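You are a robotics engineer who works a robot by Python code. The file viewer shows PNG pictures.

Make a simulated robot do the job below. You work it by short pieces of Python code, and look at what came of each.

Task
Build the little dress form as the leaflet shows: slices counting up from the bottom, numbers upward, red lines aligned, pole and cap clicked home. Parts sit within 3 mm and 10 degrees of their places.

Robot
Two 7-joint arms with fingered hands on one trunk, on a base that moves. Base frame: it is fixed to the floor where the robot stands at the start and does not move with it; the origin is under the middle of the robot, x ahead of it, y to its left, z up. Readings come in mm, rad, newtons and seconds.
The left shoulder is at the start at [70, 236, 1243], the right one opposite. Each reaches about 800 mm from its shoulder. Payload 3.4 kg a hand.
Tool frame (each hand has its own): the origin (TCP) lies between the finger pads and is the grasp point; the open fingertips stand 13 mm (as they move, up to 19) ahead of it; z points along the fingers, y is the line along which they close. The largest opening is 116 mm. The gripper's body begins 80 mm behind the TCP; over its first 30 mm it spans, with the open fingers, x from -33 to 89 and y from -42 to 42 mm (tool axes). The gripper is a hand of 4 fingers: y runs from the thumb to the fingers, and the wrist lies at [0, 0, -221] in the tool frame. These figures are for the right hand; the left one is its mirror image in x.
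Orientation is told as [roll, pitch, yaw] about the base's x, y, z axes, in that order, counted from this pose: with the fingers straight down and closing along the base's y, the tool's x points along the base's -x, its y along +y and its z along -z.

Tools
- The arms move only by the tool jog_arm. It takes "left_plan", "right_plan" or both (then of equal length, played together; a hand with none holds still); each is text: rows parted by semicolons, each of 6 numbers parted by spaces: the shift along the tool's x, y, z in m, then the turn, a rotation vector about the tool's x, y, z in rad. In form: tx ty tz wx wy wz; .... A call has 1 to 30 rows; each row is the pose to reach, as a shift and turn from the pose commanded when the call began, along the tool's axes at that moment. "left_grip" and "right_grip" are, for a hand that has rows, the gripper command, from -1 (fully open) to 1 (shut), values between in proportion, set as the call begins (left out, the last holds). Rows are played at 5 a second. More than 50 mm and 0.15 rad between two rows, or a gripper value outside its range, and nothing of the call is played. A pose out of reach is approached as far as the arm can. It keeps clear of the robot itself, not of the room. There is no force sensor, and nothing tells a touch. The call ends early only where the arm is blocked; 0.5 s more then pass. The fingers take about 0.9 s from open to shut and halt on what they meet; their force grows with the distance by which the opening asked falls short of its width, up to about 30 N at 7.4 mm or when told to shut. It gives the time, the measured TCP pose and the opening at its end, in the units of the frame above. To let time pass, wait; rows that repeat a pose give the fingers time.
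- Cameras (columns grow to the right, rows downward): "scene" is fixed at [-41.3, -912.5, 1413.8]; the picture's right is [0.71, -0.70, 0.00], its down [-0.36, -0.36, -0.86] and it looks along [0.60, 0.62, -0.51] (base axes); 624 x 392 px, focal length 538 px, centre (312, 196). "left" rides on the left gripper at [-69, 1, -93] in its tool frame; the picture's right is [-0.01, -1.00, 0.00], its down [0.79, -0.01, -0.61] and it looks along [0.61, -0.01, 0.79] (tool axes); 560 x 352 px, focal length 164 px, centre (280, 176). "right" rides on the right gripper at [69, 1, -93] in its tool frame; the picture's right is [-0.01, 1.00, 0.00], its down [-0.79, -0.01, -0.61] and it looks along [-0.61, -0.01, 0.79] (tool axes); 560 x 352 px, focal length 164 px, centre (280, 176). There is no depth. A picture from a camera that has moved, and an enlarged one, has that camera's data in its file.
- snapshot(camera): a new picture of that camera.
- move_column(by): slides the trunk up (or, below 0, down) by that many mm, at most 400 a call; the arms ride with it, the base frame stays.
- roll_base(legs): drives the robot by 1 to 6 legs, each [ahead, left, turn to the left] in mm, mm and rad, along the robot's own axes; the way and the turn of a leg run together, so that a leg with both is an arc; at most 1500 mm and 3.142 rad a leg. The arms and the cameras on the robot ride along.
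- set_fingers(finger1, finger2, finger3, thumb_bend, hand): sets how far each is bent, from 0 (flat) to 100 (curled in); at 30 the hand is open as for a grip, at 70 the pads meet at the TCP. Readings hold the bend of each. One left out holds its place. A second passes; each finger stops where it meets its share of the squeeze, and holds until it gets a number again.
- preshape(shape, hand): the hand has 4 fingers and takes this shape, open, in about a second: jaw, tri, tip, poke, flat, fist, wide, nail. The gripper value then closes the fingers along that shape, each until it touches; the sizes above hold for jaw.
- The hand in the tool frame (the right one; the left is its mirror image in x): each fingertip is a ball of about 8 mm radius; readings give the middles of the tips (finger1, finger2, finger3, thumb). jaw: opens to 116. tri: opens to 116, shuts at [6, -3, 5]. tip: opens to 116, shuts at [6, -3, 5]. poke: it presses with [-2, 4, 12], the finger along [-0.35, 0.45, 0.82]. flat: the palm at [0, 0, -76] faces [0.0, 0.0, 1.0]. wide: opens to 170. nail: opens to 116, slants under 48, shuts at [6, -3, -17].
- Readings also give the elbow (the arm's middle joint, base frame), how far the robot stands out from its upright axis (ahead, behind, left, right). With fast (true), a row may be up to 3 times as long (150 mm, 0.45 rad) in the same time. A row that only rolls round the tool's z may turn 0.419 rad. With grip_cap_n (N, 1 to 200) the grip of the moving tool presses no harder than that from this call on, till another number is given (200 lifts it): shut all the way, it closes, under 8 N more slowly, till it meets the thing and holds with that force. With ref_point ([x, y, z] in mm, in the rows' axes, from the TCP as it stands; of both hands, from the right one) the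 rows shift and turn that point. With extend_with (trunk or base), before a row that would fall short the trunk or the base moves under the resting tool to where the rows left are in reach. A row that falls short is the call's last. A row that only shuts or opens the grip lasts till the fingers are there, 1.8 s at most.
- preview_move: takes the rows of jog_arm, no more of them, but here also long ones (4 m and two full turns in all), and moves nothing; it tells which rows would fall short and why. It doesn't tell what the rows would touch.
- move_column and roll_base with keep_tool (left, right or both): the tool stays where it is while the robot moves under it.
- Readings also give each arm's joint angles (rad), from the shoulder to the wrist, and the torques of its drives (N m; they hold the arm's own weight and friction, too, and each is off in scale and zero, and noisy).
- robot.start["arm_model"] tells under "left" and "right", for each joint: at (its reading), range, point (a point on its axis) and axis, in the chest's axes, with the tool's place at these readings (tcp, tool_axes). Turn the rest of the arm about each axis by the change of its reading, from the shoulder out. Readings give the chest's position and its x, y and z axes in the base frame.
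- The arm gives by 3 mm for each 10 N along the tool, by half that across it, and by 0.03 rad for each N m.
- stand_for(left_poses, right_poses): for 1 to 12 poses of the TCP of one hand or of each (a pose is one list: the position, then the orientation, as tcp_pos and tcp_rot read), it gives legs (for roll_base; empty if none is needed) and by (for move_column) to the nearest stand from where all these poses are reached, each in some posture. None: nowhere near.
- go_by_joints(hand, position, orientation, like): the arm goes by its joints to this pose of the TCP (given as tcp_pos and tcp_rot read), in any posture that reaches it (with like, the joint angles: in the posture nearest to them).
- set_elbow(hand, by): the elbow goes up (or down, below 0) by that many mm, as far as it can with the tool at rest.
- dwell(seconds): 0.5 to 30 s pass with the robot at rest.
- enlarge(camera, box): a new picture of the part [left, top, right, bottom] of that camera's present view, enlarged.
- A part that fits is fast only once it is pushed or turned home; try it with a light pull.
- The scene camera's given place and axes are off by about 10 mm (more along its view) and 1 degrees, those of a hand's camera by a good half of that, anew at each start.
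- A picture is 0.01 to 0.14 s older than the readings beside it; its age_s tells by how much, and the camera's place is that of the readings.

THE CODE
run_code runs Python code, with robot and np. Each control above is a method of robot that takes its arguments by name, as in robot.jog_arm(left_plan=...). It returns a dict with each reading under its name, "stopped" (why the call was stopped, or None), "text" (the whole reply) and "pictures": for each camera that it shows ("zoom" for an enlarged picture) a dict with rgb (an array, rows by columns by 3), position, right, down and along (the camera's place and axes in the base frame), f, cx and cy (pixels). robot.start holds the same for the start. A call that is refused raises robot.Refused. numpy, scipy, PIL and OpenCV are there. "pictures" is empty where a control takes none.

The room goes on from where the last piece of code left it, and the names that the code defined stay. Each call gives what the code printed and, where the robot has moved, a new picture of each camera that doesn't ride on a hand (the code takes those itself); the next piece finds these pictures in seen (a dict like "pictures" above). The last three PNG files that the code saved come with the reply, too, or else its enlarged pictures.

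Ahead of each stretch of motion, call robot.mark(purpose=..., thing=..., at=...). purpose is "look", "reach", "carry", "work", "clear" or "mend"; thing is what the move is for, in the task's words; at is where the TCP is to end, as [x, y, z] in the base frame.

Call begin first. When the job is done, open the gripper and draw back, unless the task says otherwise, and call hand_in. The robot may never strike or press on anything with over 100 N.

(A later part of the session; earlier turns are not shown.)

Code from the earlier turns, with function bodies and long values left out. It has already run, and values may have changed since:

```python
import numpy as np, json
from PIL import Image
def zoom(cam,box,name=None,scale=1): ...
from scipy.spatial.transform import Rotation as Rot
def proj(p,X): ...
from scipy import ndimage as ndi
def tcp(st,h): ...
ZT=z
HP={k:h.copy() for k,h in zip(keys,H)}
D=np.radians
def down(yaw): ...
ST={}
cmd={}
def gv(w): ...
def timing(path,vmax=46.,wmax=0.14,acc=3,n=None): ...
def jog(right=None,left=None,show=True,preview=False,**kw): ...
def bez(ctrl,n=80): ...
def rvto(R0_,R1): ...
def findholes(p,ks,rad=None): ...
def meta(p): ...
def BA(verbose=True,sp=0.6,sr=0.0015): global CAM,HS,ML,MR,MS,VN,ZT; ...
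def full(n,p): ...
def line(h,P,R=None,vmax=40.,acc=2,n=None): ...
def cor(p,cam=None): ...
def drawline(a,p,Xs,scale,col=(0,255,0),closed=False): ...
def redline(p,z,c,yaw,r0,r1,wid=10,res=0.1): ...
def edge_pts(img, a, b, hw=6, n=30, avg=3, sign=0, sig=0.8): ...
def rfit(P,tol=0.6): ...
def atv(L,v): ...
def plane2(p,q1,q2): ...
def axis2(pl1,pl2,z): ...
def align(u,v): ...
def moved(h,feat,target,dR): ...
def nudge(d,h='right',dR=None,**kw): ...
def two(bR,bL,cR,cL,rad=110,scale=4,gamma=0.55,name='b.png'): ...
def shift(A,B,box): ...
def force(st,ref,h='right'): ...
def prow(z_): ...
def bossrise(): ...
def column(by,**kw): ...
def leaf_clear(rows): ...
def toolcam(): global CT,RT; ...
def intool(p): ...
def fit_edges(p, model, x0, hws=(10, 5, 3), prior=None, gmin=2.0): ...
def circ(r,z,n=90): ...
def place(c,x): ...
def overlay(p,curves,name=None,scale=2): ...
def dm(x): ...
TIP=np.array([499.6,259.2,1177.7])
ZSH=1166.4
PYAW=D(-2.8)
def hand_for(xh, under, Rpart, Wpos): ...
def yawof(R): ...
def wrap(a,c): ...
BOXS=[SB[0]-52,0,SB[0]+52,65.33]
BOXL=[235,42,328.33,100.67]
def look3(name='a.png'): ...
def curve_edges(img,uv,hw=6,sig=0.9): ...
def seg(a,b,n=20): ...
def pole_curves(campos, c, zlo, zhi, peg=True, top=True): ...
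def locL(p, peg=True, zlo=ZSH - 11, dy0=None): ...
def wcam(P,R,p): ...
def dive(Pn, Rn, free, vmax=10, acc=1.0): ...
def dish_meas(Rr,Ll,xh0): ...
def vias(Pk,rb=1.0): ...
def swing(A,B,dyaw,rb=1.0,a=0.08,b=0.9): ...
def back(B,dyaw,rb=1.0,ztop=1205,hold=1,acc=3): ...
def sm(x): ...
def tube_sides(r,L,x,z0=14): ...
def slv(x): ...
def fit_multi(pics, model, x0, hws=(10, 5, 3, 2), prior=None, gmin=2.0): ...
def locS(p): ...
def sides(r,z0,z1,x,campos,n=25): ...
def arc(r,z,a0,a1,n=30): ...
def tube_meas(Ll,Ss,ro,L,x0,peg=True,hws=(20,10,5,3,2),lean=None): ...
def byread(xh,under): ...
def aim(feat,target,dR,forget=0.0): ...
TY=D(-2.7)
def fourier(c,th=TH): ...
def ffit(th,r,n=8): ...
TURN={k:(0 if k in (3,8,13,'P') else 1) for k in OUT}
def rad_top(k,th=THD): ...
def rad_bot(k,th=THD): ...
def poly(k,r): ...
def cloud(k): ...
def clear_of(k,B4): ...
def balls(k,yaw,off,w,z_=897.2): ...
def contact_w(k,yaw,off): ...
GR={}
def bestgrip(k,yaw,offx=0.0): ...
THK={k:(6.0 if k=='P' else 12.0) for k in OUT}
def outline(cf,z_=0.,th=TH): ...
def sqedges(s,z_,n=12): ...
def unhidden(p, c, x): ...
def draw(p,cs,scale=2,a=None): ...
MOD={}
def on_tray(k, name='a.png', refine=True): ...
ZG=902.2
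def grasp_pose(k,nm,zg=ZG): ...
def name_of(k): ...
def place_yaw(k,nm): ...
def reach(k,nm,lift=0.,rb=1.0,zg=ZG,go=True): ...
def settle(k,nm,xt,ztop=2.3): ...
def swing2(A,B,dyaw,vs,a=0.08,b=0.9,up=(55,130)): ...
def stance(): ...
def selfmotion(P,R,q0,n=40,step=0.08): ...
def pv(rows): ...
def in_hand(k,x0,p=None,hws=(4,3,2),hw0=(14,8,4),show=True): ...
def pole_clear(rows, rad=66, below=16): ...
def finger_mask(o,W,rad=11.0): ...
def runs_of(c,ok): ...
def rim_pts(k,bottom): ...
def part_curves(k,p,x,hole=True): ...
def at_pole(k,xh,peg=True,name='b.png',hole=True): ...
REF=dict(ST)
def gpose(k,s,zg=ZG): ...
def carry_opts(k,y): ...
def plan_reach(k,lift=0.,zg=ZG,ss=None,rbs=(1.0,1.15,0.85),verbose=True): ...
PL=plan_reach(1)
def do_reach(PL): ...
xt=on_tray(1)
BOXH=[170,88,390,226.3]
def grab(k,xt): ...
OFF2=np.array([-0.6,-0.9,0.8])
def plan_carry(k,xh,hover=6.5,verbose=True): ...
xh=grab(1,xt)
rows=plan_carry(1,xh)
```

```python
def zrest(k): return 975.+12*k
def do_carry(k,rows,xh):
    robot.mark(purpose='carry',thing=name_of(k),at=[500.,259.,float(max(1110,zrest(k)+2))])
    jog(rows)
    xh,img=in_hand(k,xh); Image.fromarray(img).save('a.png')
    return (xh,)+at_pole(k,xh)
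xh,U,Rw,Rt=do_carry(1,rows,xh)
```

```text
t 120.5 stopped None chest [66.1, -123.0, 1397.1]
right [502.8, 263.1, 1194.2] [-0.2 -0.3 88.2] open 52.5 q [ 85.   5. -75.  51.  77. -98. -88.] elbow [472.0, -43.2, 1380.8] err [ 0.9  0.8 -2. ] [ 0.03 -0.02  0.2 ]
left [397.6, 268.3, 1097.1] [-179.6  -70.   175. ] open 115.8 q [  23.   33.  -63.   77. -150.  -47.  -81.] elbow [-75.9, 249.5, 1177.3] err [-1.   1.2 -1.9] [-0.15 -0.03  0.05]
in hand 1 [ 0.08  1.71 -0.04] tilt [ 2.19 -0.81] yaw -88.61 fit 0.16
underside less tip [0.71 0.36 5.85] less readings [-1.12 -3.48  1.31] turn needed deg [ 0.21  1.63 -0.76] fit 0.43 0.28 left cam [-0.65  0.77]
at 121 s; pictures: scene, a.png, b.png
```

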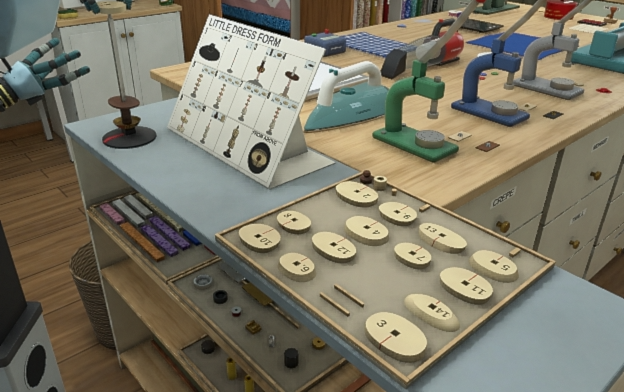

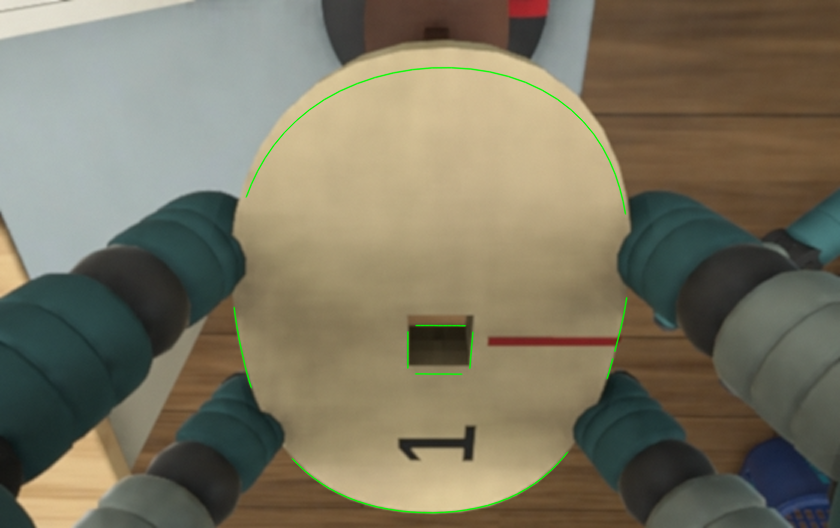

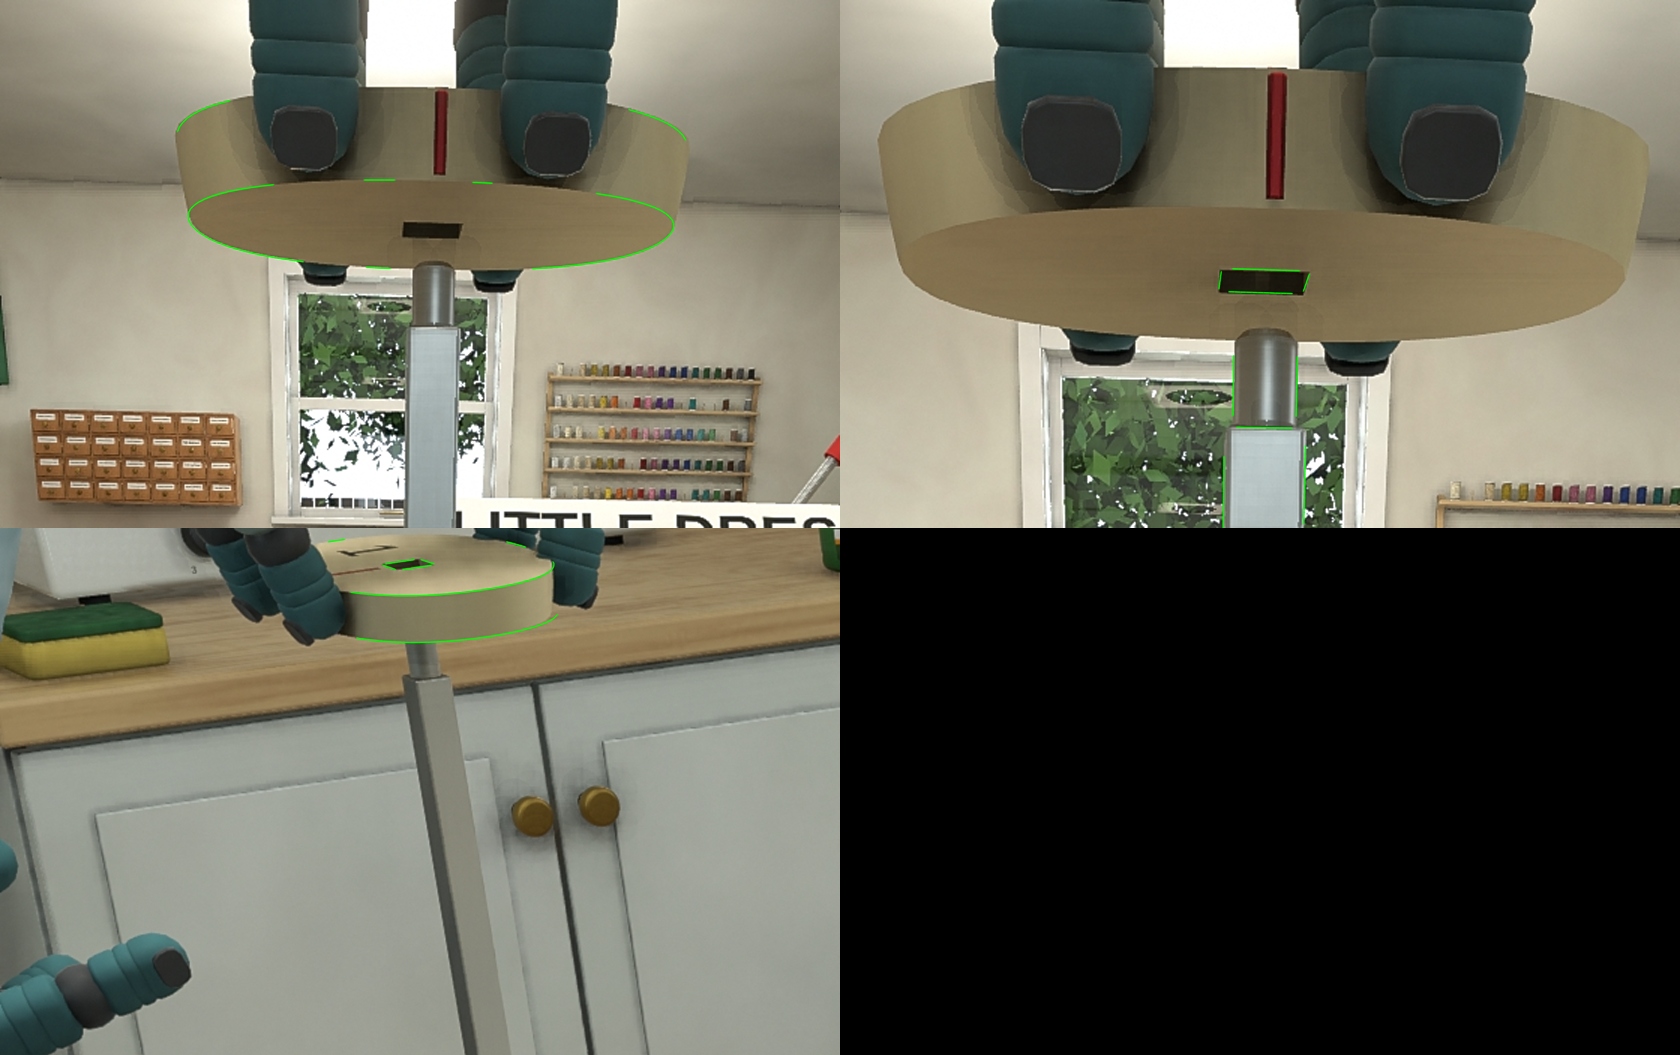

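```python
def in_hand(k,x0,p=None,hws=(5,3,2),show=True,hole=True,rng_=5.):
    p=intool(zoom('right',BOXH) if p is None else p); x0=np.array(x0,float); sq=sqedges(10.75,0) if hole else []
    g=ndi.gaussian_gradient_magnitude(p['rgb'].astype(float).mean(2),1.6); cs=unhidden(p,outline(MOD[k]),x0)+sq; allc=place(np.vstack(cs),x0); best=(-1,)
    for dz in (-1.5,0,1.5):
        for dx in np.arange(-rng_,rng_+.1,0.4):
            for dy in np.arange(-3.2,3.3,0.4):
                s=np.minimum(ndi.map_coordinates(g,(proj(p,allc+[dx,dy,dz])-0.5).T[::-1],order=1),8).sum()
                if s>best[0]: best=(s,dx,dy,dz)
    x1=x0+np.r_[best[1:],0,0,0]; cs=unhidden(p,outline(MOD[k]),x1)+sq; R0=Rot.from_rotvec(x0[3:])
    f6=lambda y:np.r_[y[:3],(Rot.from_rotvec(y[3:])*R0).as_rotvec()]
    y,e=fit_edges(p,lambda y:[place(c,f6(y)) for c in cs],np.r_[x1[:3],0,0,0],hws,prior=lambda y:y[3:5]/0.03); x=f6(y); Rp=Rot.from_rotvec(x[3:]).as_matrix()
    if show: print('in hand',k,x[:3].round(2),'tilt',np.degrees(Rp[:2,2]).round(2),'yaw',np.degrees(np.arctan2(Rp[1,0],Rp[0,0])).round(2),'fit',round(e,2))
    return x,draw(p,[place(c,x) for c in cs],1.5)
xh,img=in_hand(1,np.r_[2.3,1.6,0.8,0,0,D(-89.2)]); U,Rw,Rt=at_pole(1,xh)
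def to_peg(k,xh,U,Rw,Rt):
    global REF
    Pn,Rn=moved('right',U,np.r_[TIP[:2],ZSH+2.0],Rt@Rw.T)
    jog(dive(Pn,Rn,max(2.5,U[2]-TIP[2]-0.5),vmax=10)); REF=dict(ST)
    xh,img=in_hand(k,xh); Image.fromarray(img).save('a.png')
    return (xh,)+at_pole(k,xh,peg=False)
xh,U,Rw,Rt=to_peg(1,xh,U,Rw,Rt)
```

```text
in hand 1 [ 2.05  1.77 -0.05] tilt [ 0.27 -1.02] yaw -88.76 fit 0.2
underside less tip [0.71 0.36 5.86] less readings [-1.   -1.51  1.32] turn needed deg [ 0.2   1.63 -0.75] fit 0.41 0.27 left cam [-0.65  0.76]
t 121.5 stopped None chest [66.5, -124.0, 1398.1]
right [500.1, 261.6, 1180.8] [ 1.2 -0.1 87.6] open 52.5 q [ 84.   6. -77.  51.  79. -96. -88.] elbow [476.3, -45.8, 1377.4] err [-1.5 -0.3 -0.2] [-0.29 -0.21  0.39]
left [397.6, 268.4, 1097.1] [-179.6  -69.9  175. ] open 115.8 q [  23.   33.  -63.   77. -150.  -47.  -81.] elbow [-74.3, 248.3, 1175.8] err [-1.   1.3 -1.9] [-0.16 -0.09  0.05]
in hand 1 [ 2.06  1.75 -0.05] tilt [ 0.23 -0.91] yaw -88.66 fit 0.23
underside less tip [-0.07 -0.86 -7.41] less readings [ 1.26 -1.23  1.42] turn needed deg [0.24 0.02 0.06] fit 0.51 0.26 left cam [-0.66  0.75]
at 122 s; pictures: scene, a.png, b.png
```

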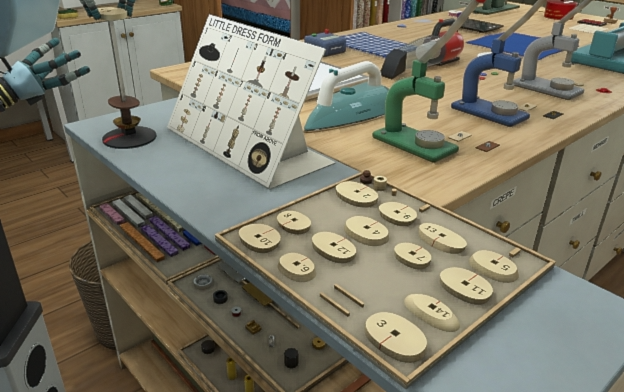

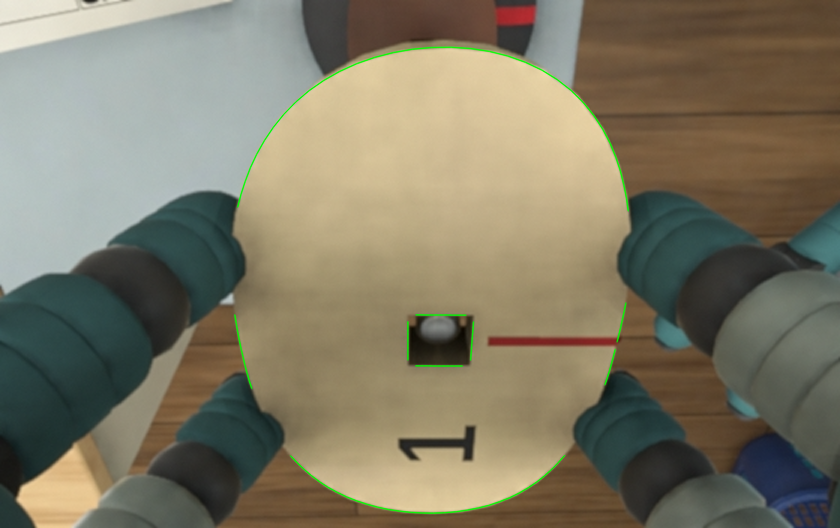

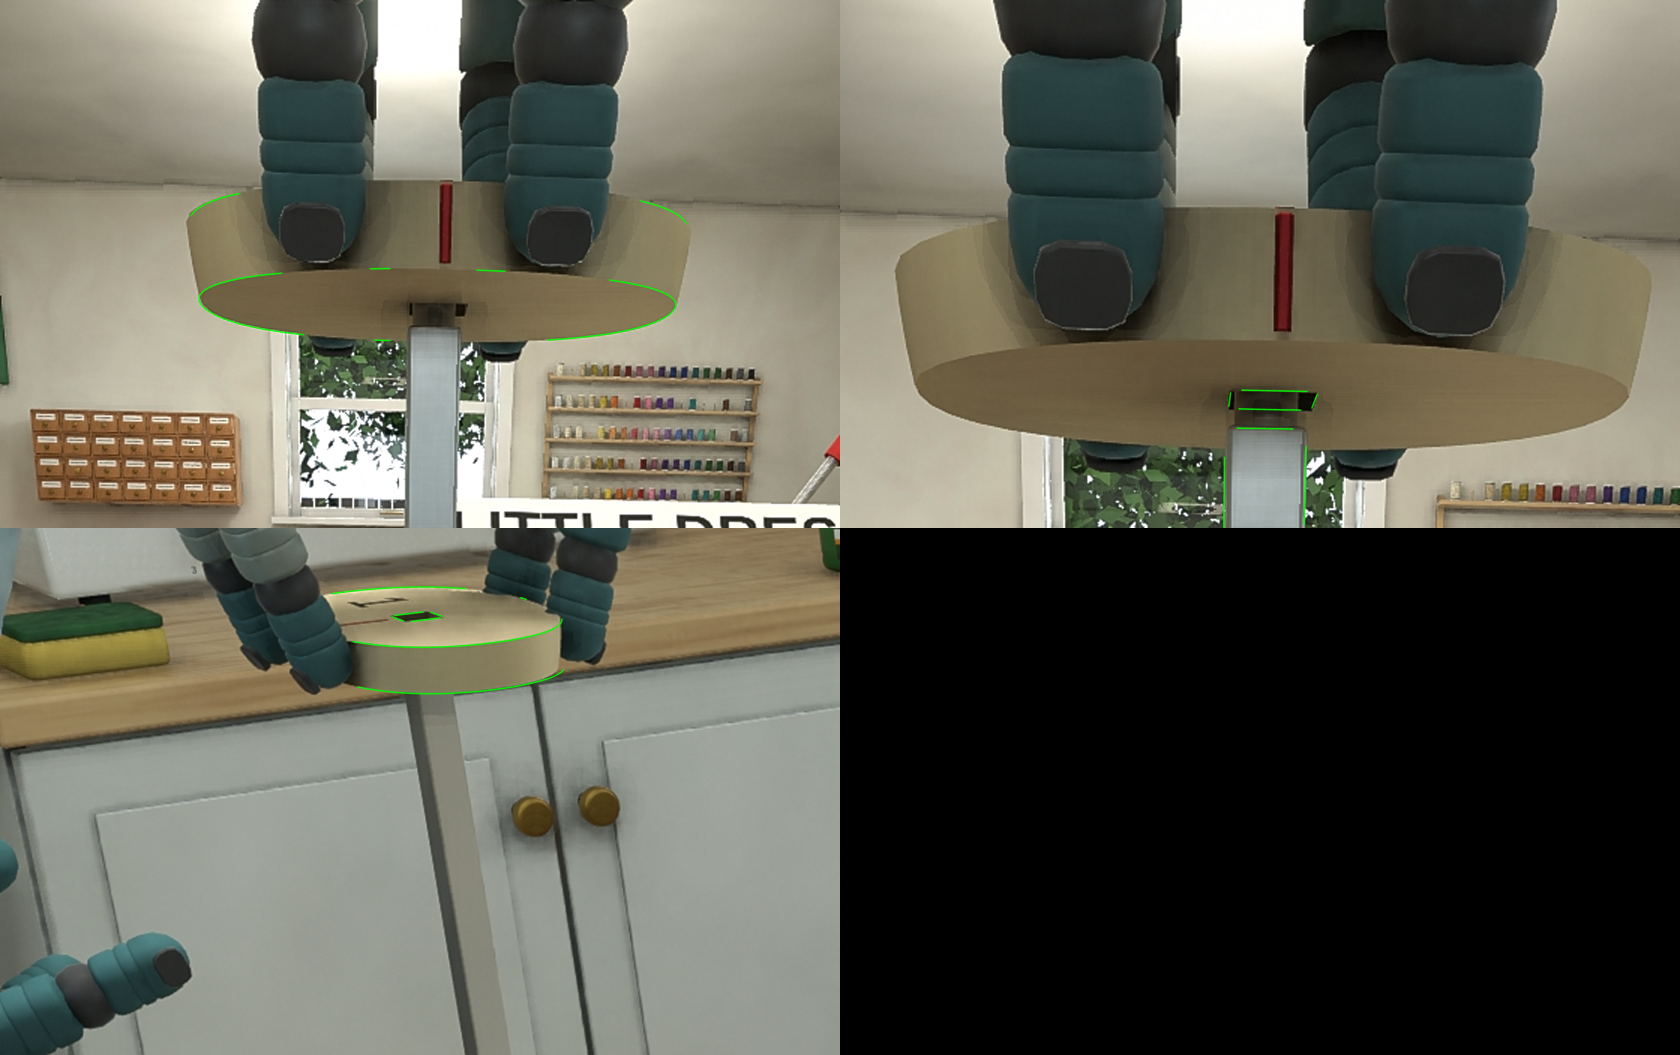

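```python
BOXT=[50,0,250,125.6]
def over_shoulder(k,xh,U,Rw,Rt):
    Pn,Rn=moved('right',U,np.r_[TIP[:2],ZSH-6.0],np.eye(3))
    jog(dive(Pn,Rn,max(1.2,U[2]-ZSH-0.5),vmax=4.5),show=False); F=force(ST,REF)
    x2,img=in_hand(k,xh,hole=False); Image.fromarray(img).save('a.png'); print('force',F.round(1),'tcp',ST['right_tcp_pos'],'err',(tcp(ST,'right')[0]-cmd['right'][0]).round(1))
    return abs(F[2])<2.5 and abs(x2[2]-xh[2])<1.0 and np.degrees((Rot.from_rotvec(x2[3:])*Rot.from_rotvec(xh[3:]).inv()).magnitude())<2.5
def lower_let_go(k,xh,ztcp=None):
    z=max(1110,zrest(k)+xh[2]+0.5) if ztcp is None else ztcp
    jog(line('right',np.r_[cmd['right'][0][:2],z],vmax=18,acc=2),show=False); print('force',force(ST,REF).round(1),'tcp',ST['right_tcp_pos'])
    robot.mark(purpose='clear',thing=name_of(k),at=[float(v) for v in cmd['right'][0].round()])
    jog([cmd['right']],right_grip=gv(GR[k,'short'][3]+14),show=False)
    zoom('scene',[60,20,240,133],'b.png',1.5)
ok=over_shoulder(1,xh,U+[-0.15,0,0],Rw,Rt); print(ok)
if ok: lower_let_go(1,xh); PL=plan_reach(2)
```

```text
in hand 1 [ 2.05  1.76 -0.1 ] tilt [ 0.3  -0.95] yaw -88.7 fit 0.14
force [ 0.2  0.2 -0.6] tcp [502.2, 263.9, 1170.2] err [ 0.4  1.1 -0.9]
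True
force [-0.2 -0.2 -0.5] tcp [501.3, 263.7, 1110.5]
reach 2 s -1 rb 1.0 turn -180 28 rows, leaflet 45 OK ['OK', ' row 19, 20, 21, 22, 23, 24, 25 (row 19: joint 7 at its end (1 is at t']
at 126 s; pictures: scene, a.png, b.png
```

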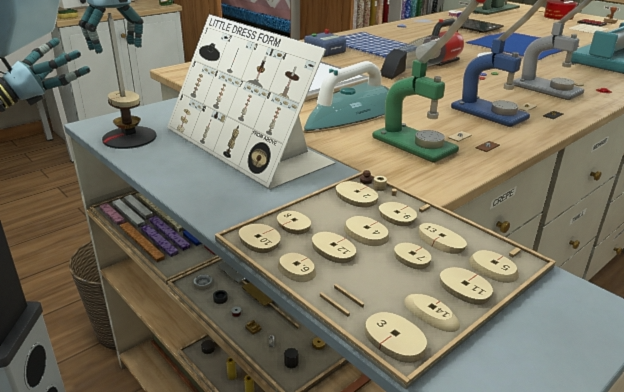

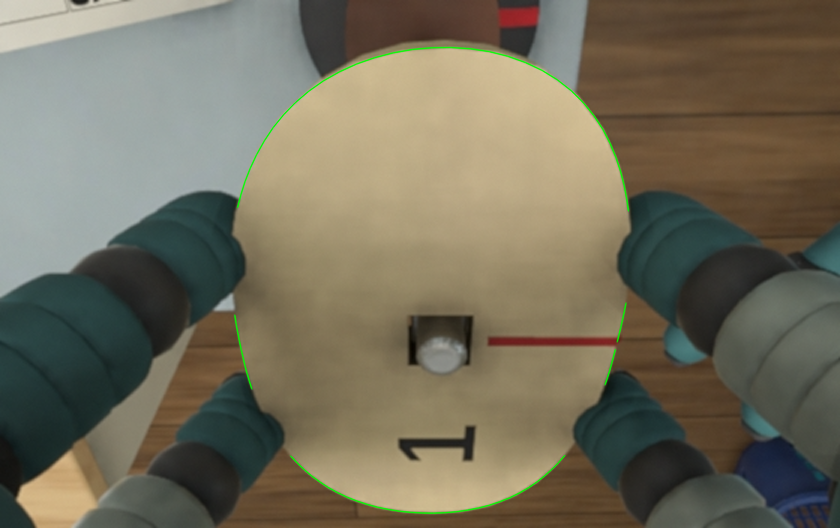

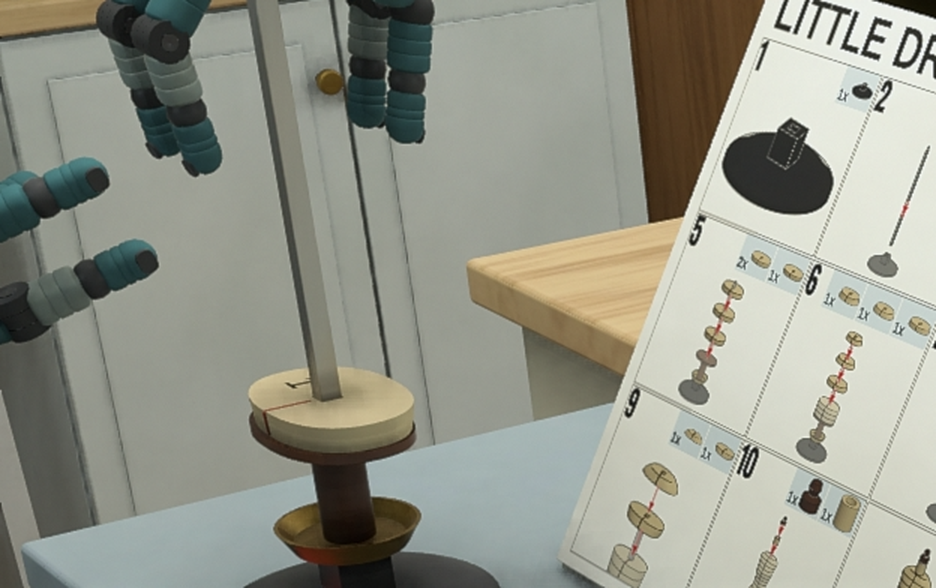

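```python
for k in range(2,15):
    yaw,off,w,w0=GR[k,'short']; print(k,np.round(clear_of(k,balls(k,yaw,off,w)),1),w,w0,off.round(1))
S2=zoom('scene',[320,160,424,225.3],'a.png',1.5)
```

```text
2 [3.6 3.4] 68.375 60.375 [-0.1  1.9]
3 [-0.6 -0.3] 61.75 58.75 [-0.  -3.6]
4 [4.5 5. ] 64.625 54.625 [0.  0.8]
5 [4.8 5. ] 58.875 47.875 [0.  0.2]
6 [3. 3.] 48.0 41.0 [ 0.  -0.2]
7 [ 5.2 14.7] 52.75 40.75 [ 0.  -0.6]
8 [4.1 4.1] 55.0 45.0 [-0.   1.2]
9 [2.6 2.4] 57.75 50.75 [ 0.  -2.9]
10 [1.2 1.2] 59.5 55.5 [ 0. -4.]
11 [ 5.  16.3] 66.125 55.125 [-0.  -2.9]
12 [ 5.  77.5] 62.75 51.75 [ 0.1 -1.1]
13 [ 5.3 54.8] 57.0 45.0 [ 0.1 -0.2]
14 [ 5.1 28.3] 47.25 35.25 [-0.5  0.5]
at 126 s; pictures: a.png
```

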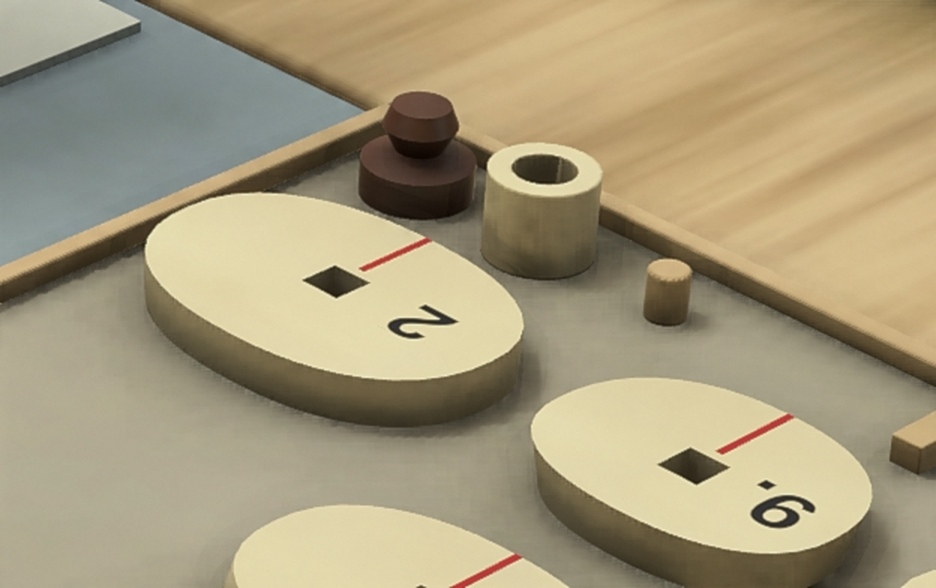

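```python
EX={2:np.array([0,-4.,0])}
def gpose(k,s,zg=ZG):
    yaw,off,w,w0=GR[k,'short']; R=down(yaw); G=np.r_[HP[k][:2],zg]+R@np.r_[off,0]+EX.get(k,0)
    y=yaw if s>0 else yaw-np.pi
    return G,down(y),w,y
def settle2(PL,xt,zg=ZG):
    k=PL['k']; G,R,w,y=gpose(k,PL['s'],zg); want=R.T@(np.r_[HP[k][:2],ZT]-G); P,Rc=cmd['right']; Pn=P+Rc@(xt[:3]-want)
    print('settle by',(Pn-P).round(1))
    robot.mark(purpose='reach',thing=name_of(k),at=[float(v) for v in Pn.round()])
    jog(dive(Pn,Rc,4,vmax=8)); return on_tray(k)
PL=plan_reach(2,lift=16); do_reach(PL); xt=on_tray(2)
```

```text
reach 2 s -1 rb 1.0 turn -180 28 rows, leaflet 46 OK ['OK', ' row 19, 20, 21, 22, 23, 24, 25 (row 19: joint 7 at its end (1 is at t']
t 132.7 stopped None chest [66.9, -125.8, 1400.4]
right [678.5, -328.1, 917.8] [ -0.1   0.1 -92.8] open 69.3 q [  49.   88. -100.   80.  100.  -39.   36.] elbow [495.5, -410.8, 1369.6] err [ 0.3 -0.7 -0.4] [ 0.06  0.05 -0.06]
left [398.1, 265.9, 1098.1] [-179.9  -70.   175.2] open 115.8 q [  23.   32.  -64.   76. -150.  -47.  -81.] elbow [-67.8, 251.3, 1178.3] err [-0.5 -1.2 -0.9] [-0.05 -0.04 -0.05]
on tray 2 tool [ 3.88  0.68 17.88] yaw off -0.35 world less map [-0.74 -0.72  0.02] fit 0.15
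at 133 s; pictures: scene, a.png
```

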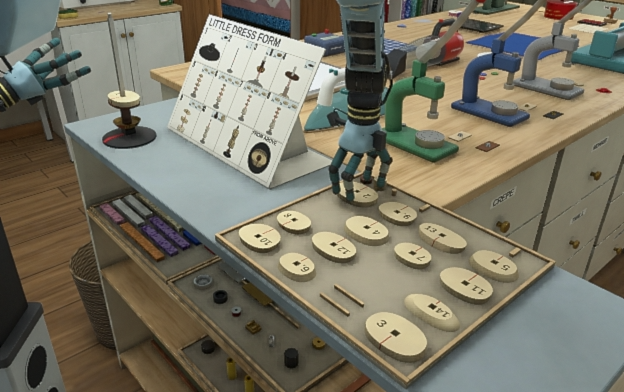

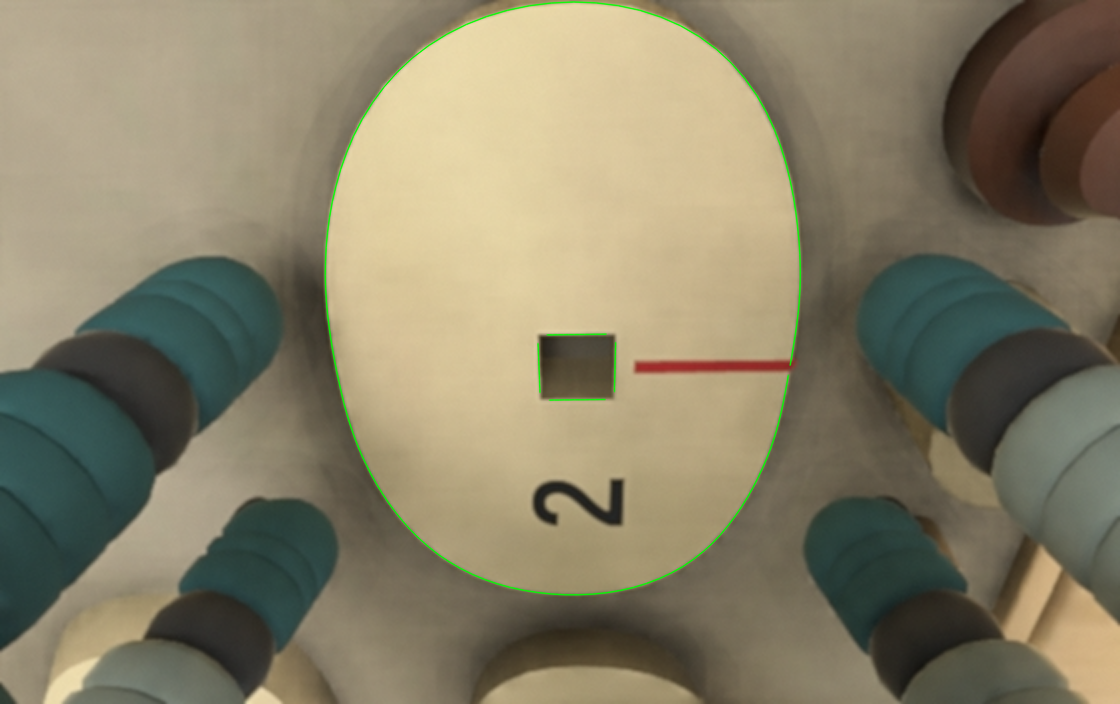

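```python
xt=settle2(PL,xt)
def grab(k,xt):
    robot.mark(purpose='reach',thing=name_of(k),at=[float(v) for v in cmd['right'][0].round()])
    jog([cmd['right']]*2,right_grip=1.0,grip_cap_n=12,show=False); print('opening',ST['right_opening'],'of',GR[k,'short'][3],ST['right_fingertips'],np.degrees(ST['right_joint angles']).round())
    xh,img=in_hand(k,xt); Image.fromarray(img).save('c.png'); return xh
OFF2=np.array([-0.3,-0.9,1.2])
xh=grab(2,xt); rows=plan_carry(2,xh)
if rows and ST['right_opening']>GR[2,'short'][3]-12: xh,U,Rw,Rt=do_carry(2,rows,xh)
```

```text
settle by [ -1.1  -0.  -15.6]
t 133.8 stopped None chest [67.1, -125.8, 1400.4]
right [677.0, -326.9, 901.3] [ -0.1   0.2 -92.8] open 69.3 q [  48.   85. -101.   77.  102.  -37.   35.] elbow [499.5, -404.2, 1360.7] err [-0.1  0.5 -1.3] [ 0.17  0.05 -0.06]
left [398.2, 265.9, 1098.1] [-179.7  -70.   175.3] open 115.8 q [  23.   32.  -64.   76. -150.  -47.  -81.] elbow [-70.0, 252.4, 1178.3] err [-0.4 -1.2 -0.9] [-0.11 -0.03  0.23]
on tray 2 tool [3.58 2.14 2.79] yaw off -0.35 world less map [-0.78  0.1  -1.38] fit 0.18
opening 55.1 of 60.375 [[18.7, 35.7, 3.9], [-19.4, 33.8, 4.5], [-19.3, -34.3, 4.9], [18.7, -35.3, 5.2]] [  48.   85. -101.   77.  102.  -37.   35.]
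in hand 2 [3.98 1.38 2.04] tilt [ 0.12 -0.28] yaw -90.63 fit 0.18
carry 2 turn 179 rb 1.0 28 rows, leaflet 44 pole 27 OK
t 142.1 stopped None chest [66.6, -123.2, 1400.2]
right [503.5, 264.2, 1198.8] [ 0.3  0.1 86.6] open 54.4 q [ 86.   5. -76.  50.  78. -98. -87.] elbow [469.8, -41.1, 1389.1] err [2.  0.2 1.8] [-0.17  0.02  0.06]
left [397.4, 268.3, 1098.0] [-179.7  -70.   175.2] open 115.8 q [  23.   32.  -64.   76. -150.  -47.  -81.] elbow [-71.7, 248.7, 1177.5] err [-1.2  1.2 -1. ] [-0.11 -0.03  0.05]
in hand 2 [4.25 1.41 1.98] tilt [ 0.06 -0.2 ] yaw -90.16 fit 0.16
underside less tip [ 2.47 -1.68  8.98] less readings [ 0.23 -2.41  1.84] turn needed deg [ 0.55  0.03 -0.06] fit 0.3 0.33 left cam [-0.57  0.86]
at 142 s; pictures: scene, c.png, a.png, b.png
```

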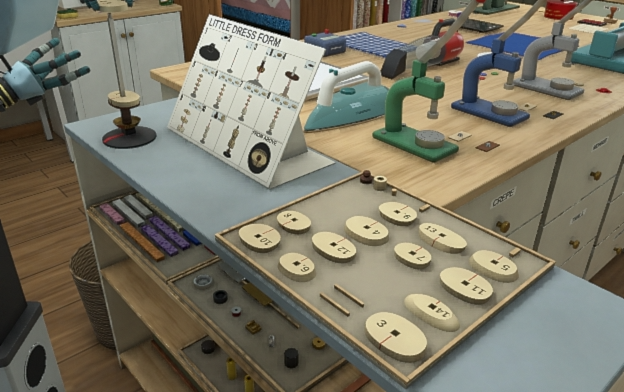

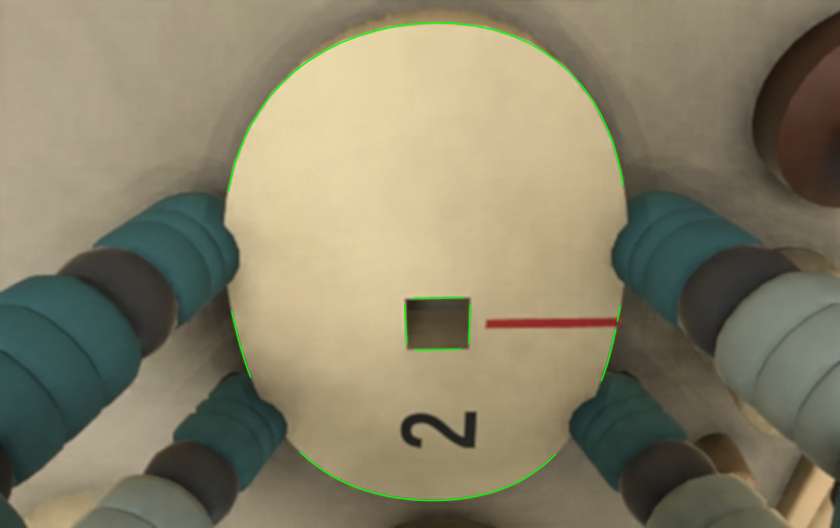

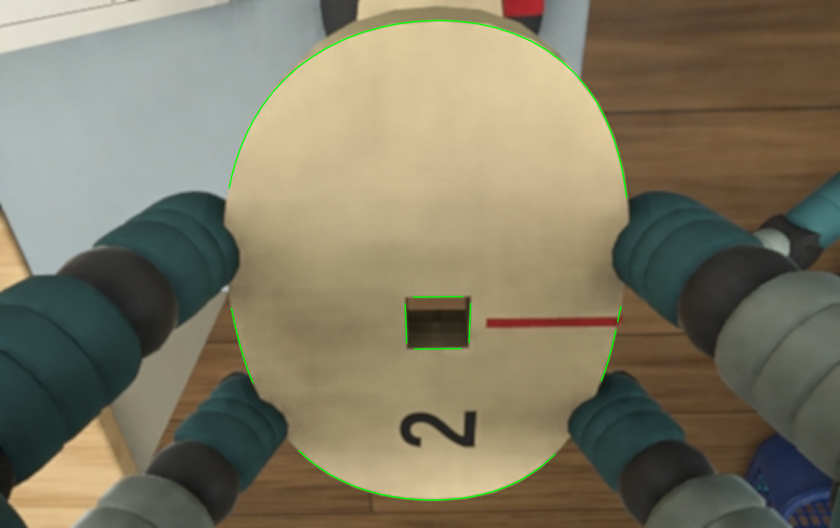

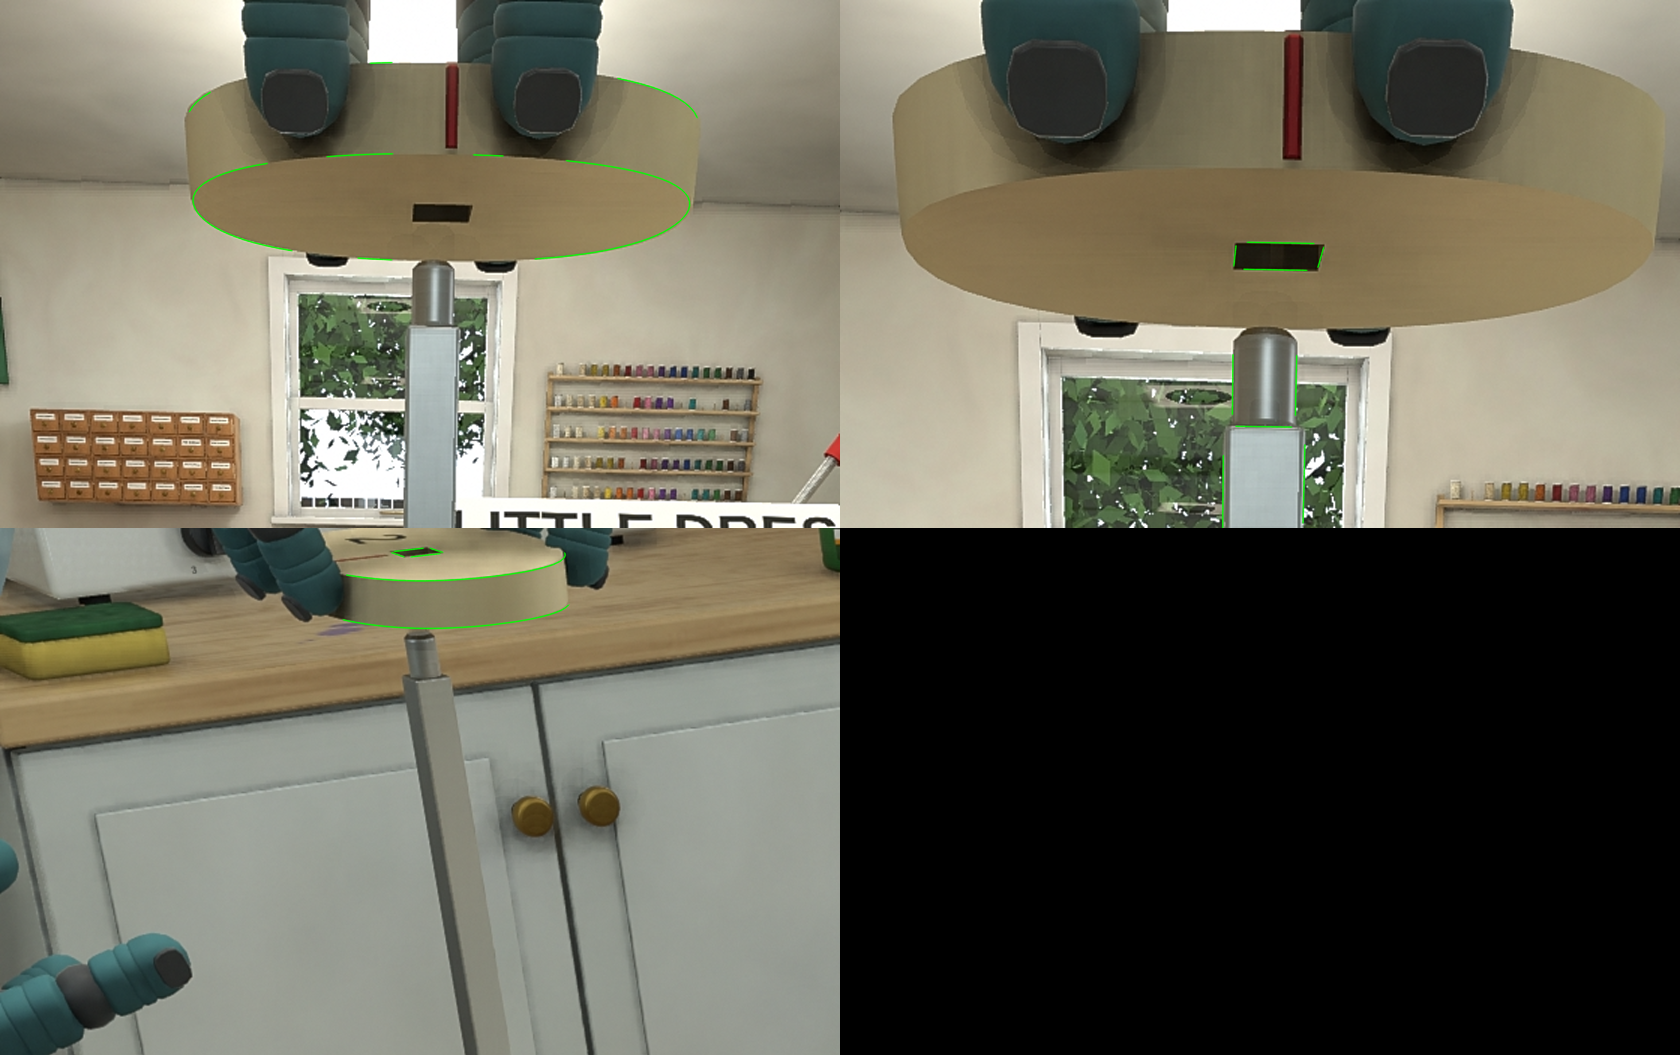

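```python
import os
def thread(k,xh,U,Rw,Rt,finish=True):
    xh,U,Rw,Rt=to_peg(k,xh,U,Rw,Rt); keepim=Image.open('b.png').resize((840,528)); pegim=Image.open('a.png').copy()
    ok=np.abs((U-TIP)[:2]).max()<2.2 and U[2]<TIP[2]-4 and U[2]>ZSH-0.5
    if ok: ok=over_shoulder(k,xh,U,Rw,Rt)
    print('threaded' if ok else 'HELD UP')
    sh=Image.open('a.png').copy()
    if ok and finish: lower_let_go(k,xh)
    im=Image.new('RGB',(1680,1056)); im.paste(keepim,(0,0)); im.paste(pegim,(840,0)); im.paste(sh,(0,528)); im.paste(Image.open('b.png').resize((840,528)),(840,528))
    for n in ('a.png','b.png','c.png'):
        if os.path.exists(n): os.remove(n)
    im.resize((1260,792),Image.LANCZOS).save('d.png')
    return ok,xh,U,Rw,Rt
ok,xh,U,Rw,Rt=thread(2,xh,U,Rw,Rt)
if ok: PL=plan_reach(3,lift=16,zg=904.3)
```

```text
t 143.1 stopped None chest [66.6, -123.1, 1400.2]
right [501.0, 264.8, 1178.8] [ 0.3 -0.6 86.6] open 54.4 q [ 84.   6. -77.  51.  77. -95. -87.] elbow [470.3, -45.4, 1377.3] err [ 1.9 -0.8 -0. ] [-0.09 -0.05  0.07]
left [397.3, 268.3, 1098.0] [-179.7  -70.   175.2] open 115.8 q [  23.   32.  -64.   76. -150.  -47.  -81.] elbow [-71.7, 248.7, 1177.5] err [-1.3  1.2 -1. ] [-0.11 -0.03  0.05]
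in hand 2 [4.26 1.41 1.94] tilt [ 0.09 -0.26] yaw -90.17 fit 0.21
underside less tip [ -0.12  -0.27 -11.23] less readings [ 0.07 -1.72  1.64] turn needed deg [ 0.02  0.4  -0.46] fit 0.38 0.3 left cam [-0.68  0.97]
in hand 2 [4.27 1.3  1.87] tilt [ 0.18 -0.23] yaw -90.15 fit 0.13
force [-1.9 -0.2 -0.2] tcp [500.3, 265.7, 1172.1] err [ 1.1 -0.1 -0.7]
threaded
force [-2.8  0.7 -1.7] tcp [499.9, 265.8, 1110.0]
reach 3 s -1 rb 1.0 turn -179 28 rows, leaflet 58 OK ['OK']
at 147 s; pictures: scene, d.png
```

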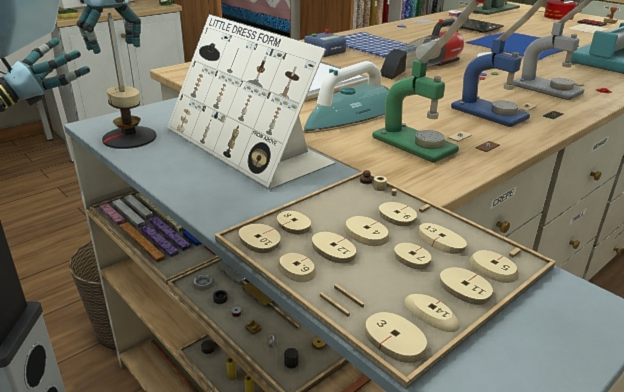

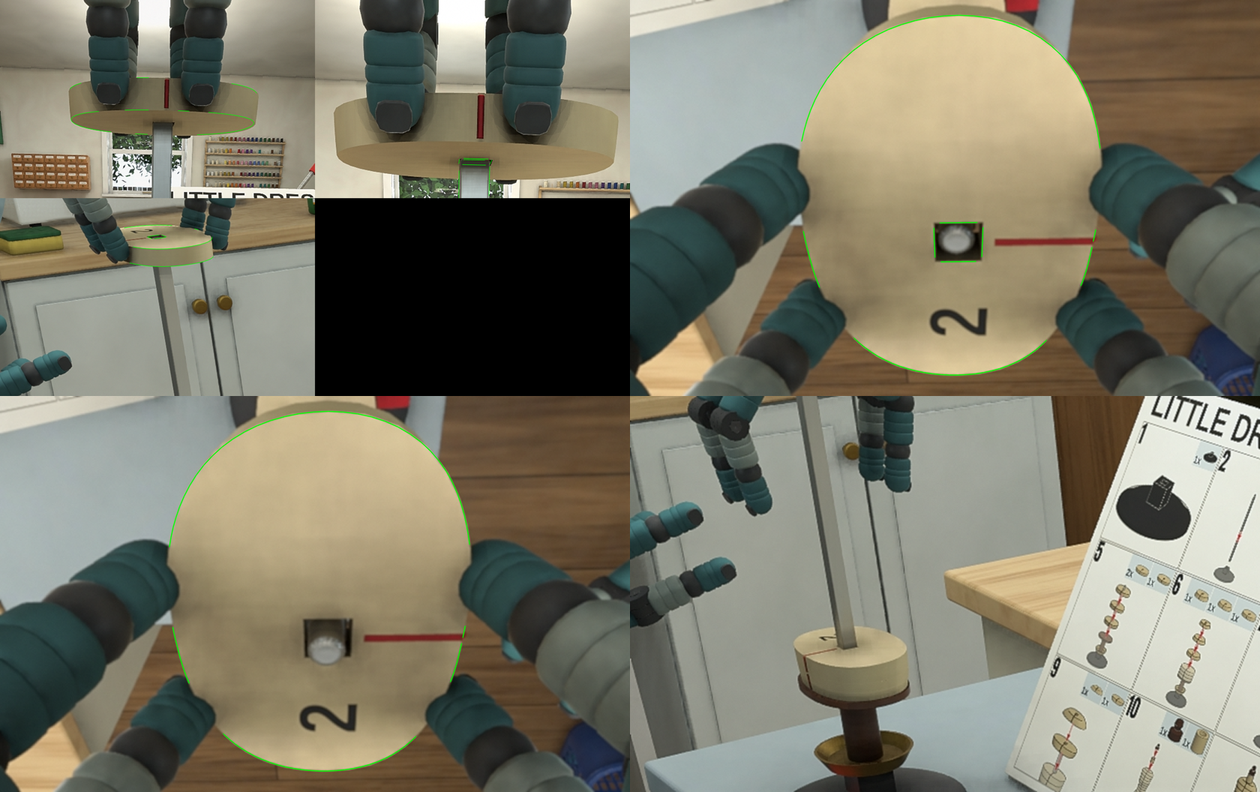

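```python
def check_pole():
    sp=locS(zoom('scene',BOXS)); cs=pole_curves(sp['position'],TIP[:2],ZSH-25,ZSH-2); v=TIP-sp['position']; lat=np.array([v[1],-v[0],0]); lat/=np.linalg.norm(lat)
    x,e=fit_edges(sp,lambda x:[c+lat*x[0]+[0,0,x[1]] for c in cs],[0,0],(5,3,2))
    lp,dl,e0,_=locL(zoom('left',BOXL)); print('pole: scene sideways, up',x.round(2),'fit',round(e,2),'| left',dl.round(2))
    return x,dl
def lower_let_go(k,xh,ztcp=None):
    z=max(1110,zrest(k)+xh[2]+0.5) if ztcp is None else ztcp
    F=force(ST,REF); d=np.clip(-0.35*np.sign(F[:2])*np.maximum(0,np.abs(F[:2])-0.4),-1,1)
    P,R=cmd['right']; jog(dive(np.r_[P[:2]+d,z],R,15,vmax=18,acc=2),show=False); print('eased',d.round(1),'force',force(ST,REF).round(1),'tcp',ST['right_tcp_pos'])
    robot.mark(purpose='clear',thing=name_of(k),at=[float(v) for v in cmd['right'][0].round()])
    jog([cmd['right']],right_grip=gv(GR[k,'short'][3]+14),show=False)
    zoom('scene',[60,20,240,133],'b.png',1.5)
do_reach(PL); xt=on_tray(3); check_pole()
```

```text
t 154.2 stopped None chest [65.3, -128.7, 1400.5]
right [425.8, -618.0, 920.8] [ -0.2   0.2 -92.5] open 61.7 q [  85.  139. -147.   81.  112.  -33.  -25.] elbow [279.4, -515.8, 1389.8] err [1.3 1.5 0.5] [0.18 0.16 0.17]
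left [396.7, 267.7, 1099.4] [-180.   -70.   175.4] open 115.8 q [  23.   32.  -64.   76. -150.  -47.  -81.] elbow [-70.9, 250.8, 1178.7] err [-1.9  0.6  0.4] [-0.01 -0.04  0.01]
on tray 3 tool [-1.23 -4.43 21.19] yaw off -0.05 world less map [ 0.35  0.35 -0.27] fit 0.15
pole: scene sideways, up [-0.03  0.41] fit 0.13 | left [-0.26  0.16]
at 154 s; pictures: scene, a.png
```

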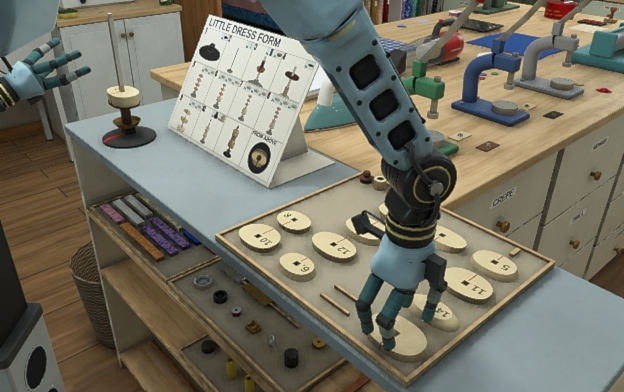

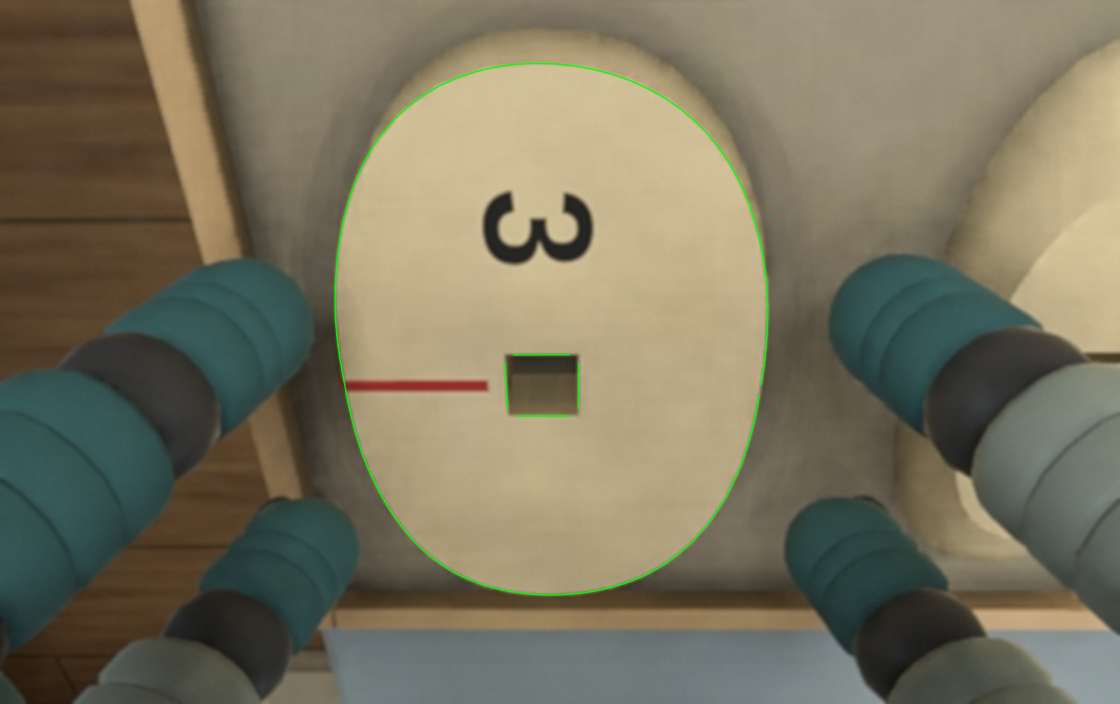

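```python
EX[3]=np.array([0.2,0,0]); REF=dict(ST)
xt=settle2(PL,xt,zg=903.2); print(force(ST,REF).round(1))
xh=grab(3,xt); rows=plan_carry(3,xh)
```

```text
settle by [ -0.7  -1.2 -17.9]
t 155.4 stopped None chest [65.9, -127.8, 1397.7]
right [424.8, -619.9, 902.7] [ -0.2   0.2 -92.5] open 61.6 q [  93.  143. -146.   77.  104.  -37.  -23.] elbow [267.2, -513.0, 1365.4] err [0.9 0.8 0.3] [0.18 0.16 0.17]
left [396.7, 267.8, 1099.5] [-180.   -70.   175.4] open 115.8 q [  23.   32.  -64.   76. -150.  -47.  -81.] elbow [-70.2, 251.3, 1178.1] err [-1.9  0.7  0.5] [-0.01 -0.04  0.01]
on tray 3 tool [ 0.14 -3.21  2.11] yaw off 0.3 world less map [ 0.69 -0.3   0.71] fit 0.14
[0.1 0.4 2.7]
opening 53.1 of 58.75 [[19.2, 34.9, 3.5], [-18.8, 35.3, 4.0], [-18.6, -34.1, 5.3], [19.3, -33.8, 3.4]] [  93.  143. -146.   77.  104.  -37.  -23.]
in hand 3 [-0.14 -1.42  1.91] tilt [-0.09 -0.11] yaw -89.07 fit 0.12
carry 3 turn 1 rb 1.0 26 rows, leaflet 57 pole 25 OK
at 156 s; pictures: scene, a.png, c.png
```

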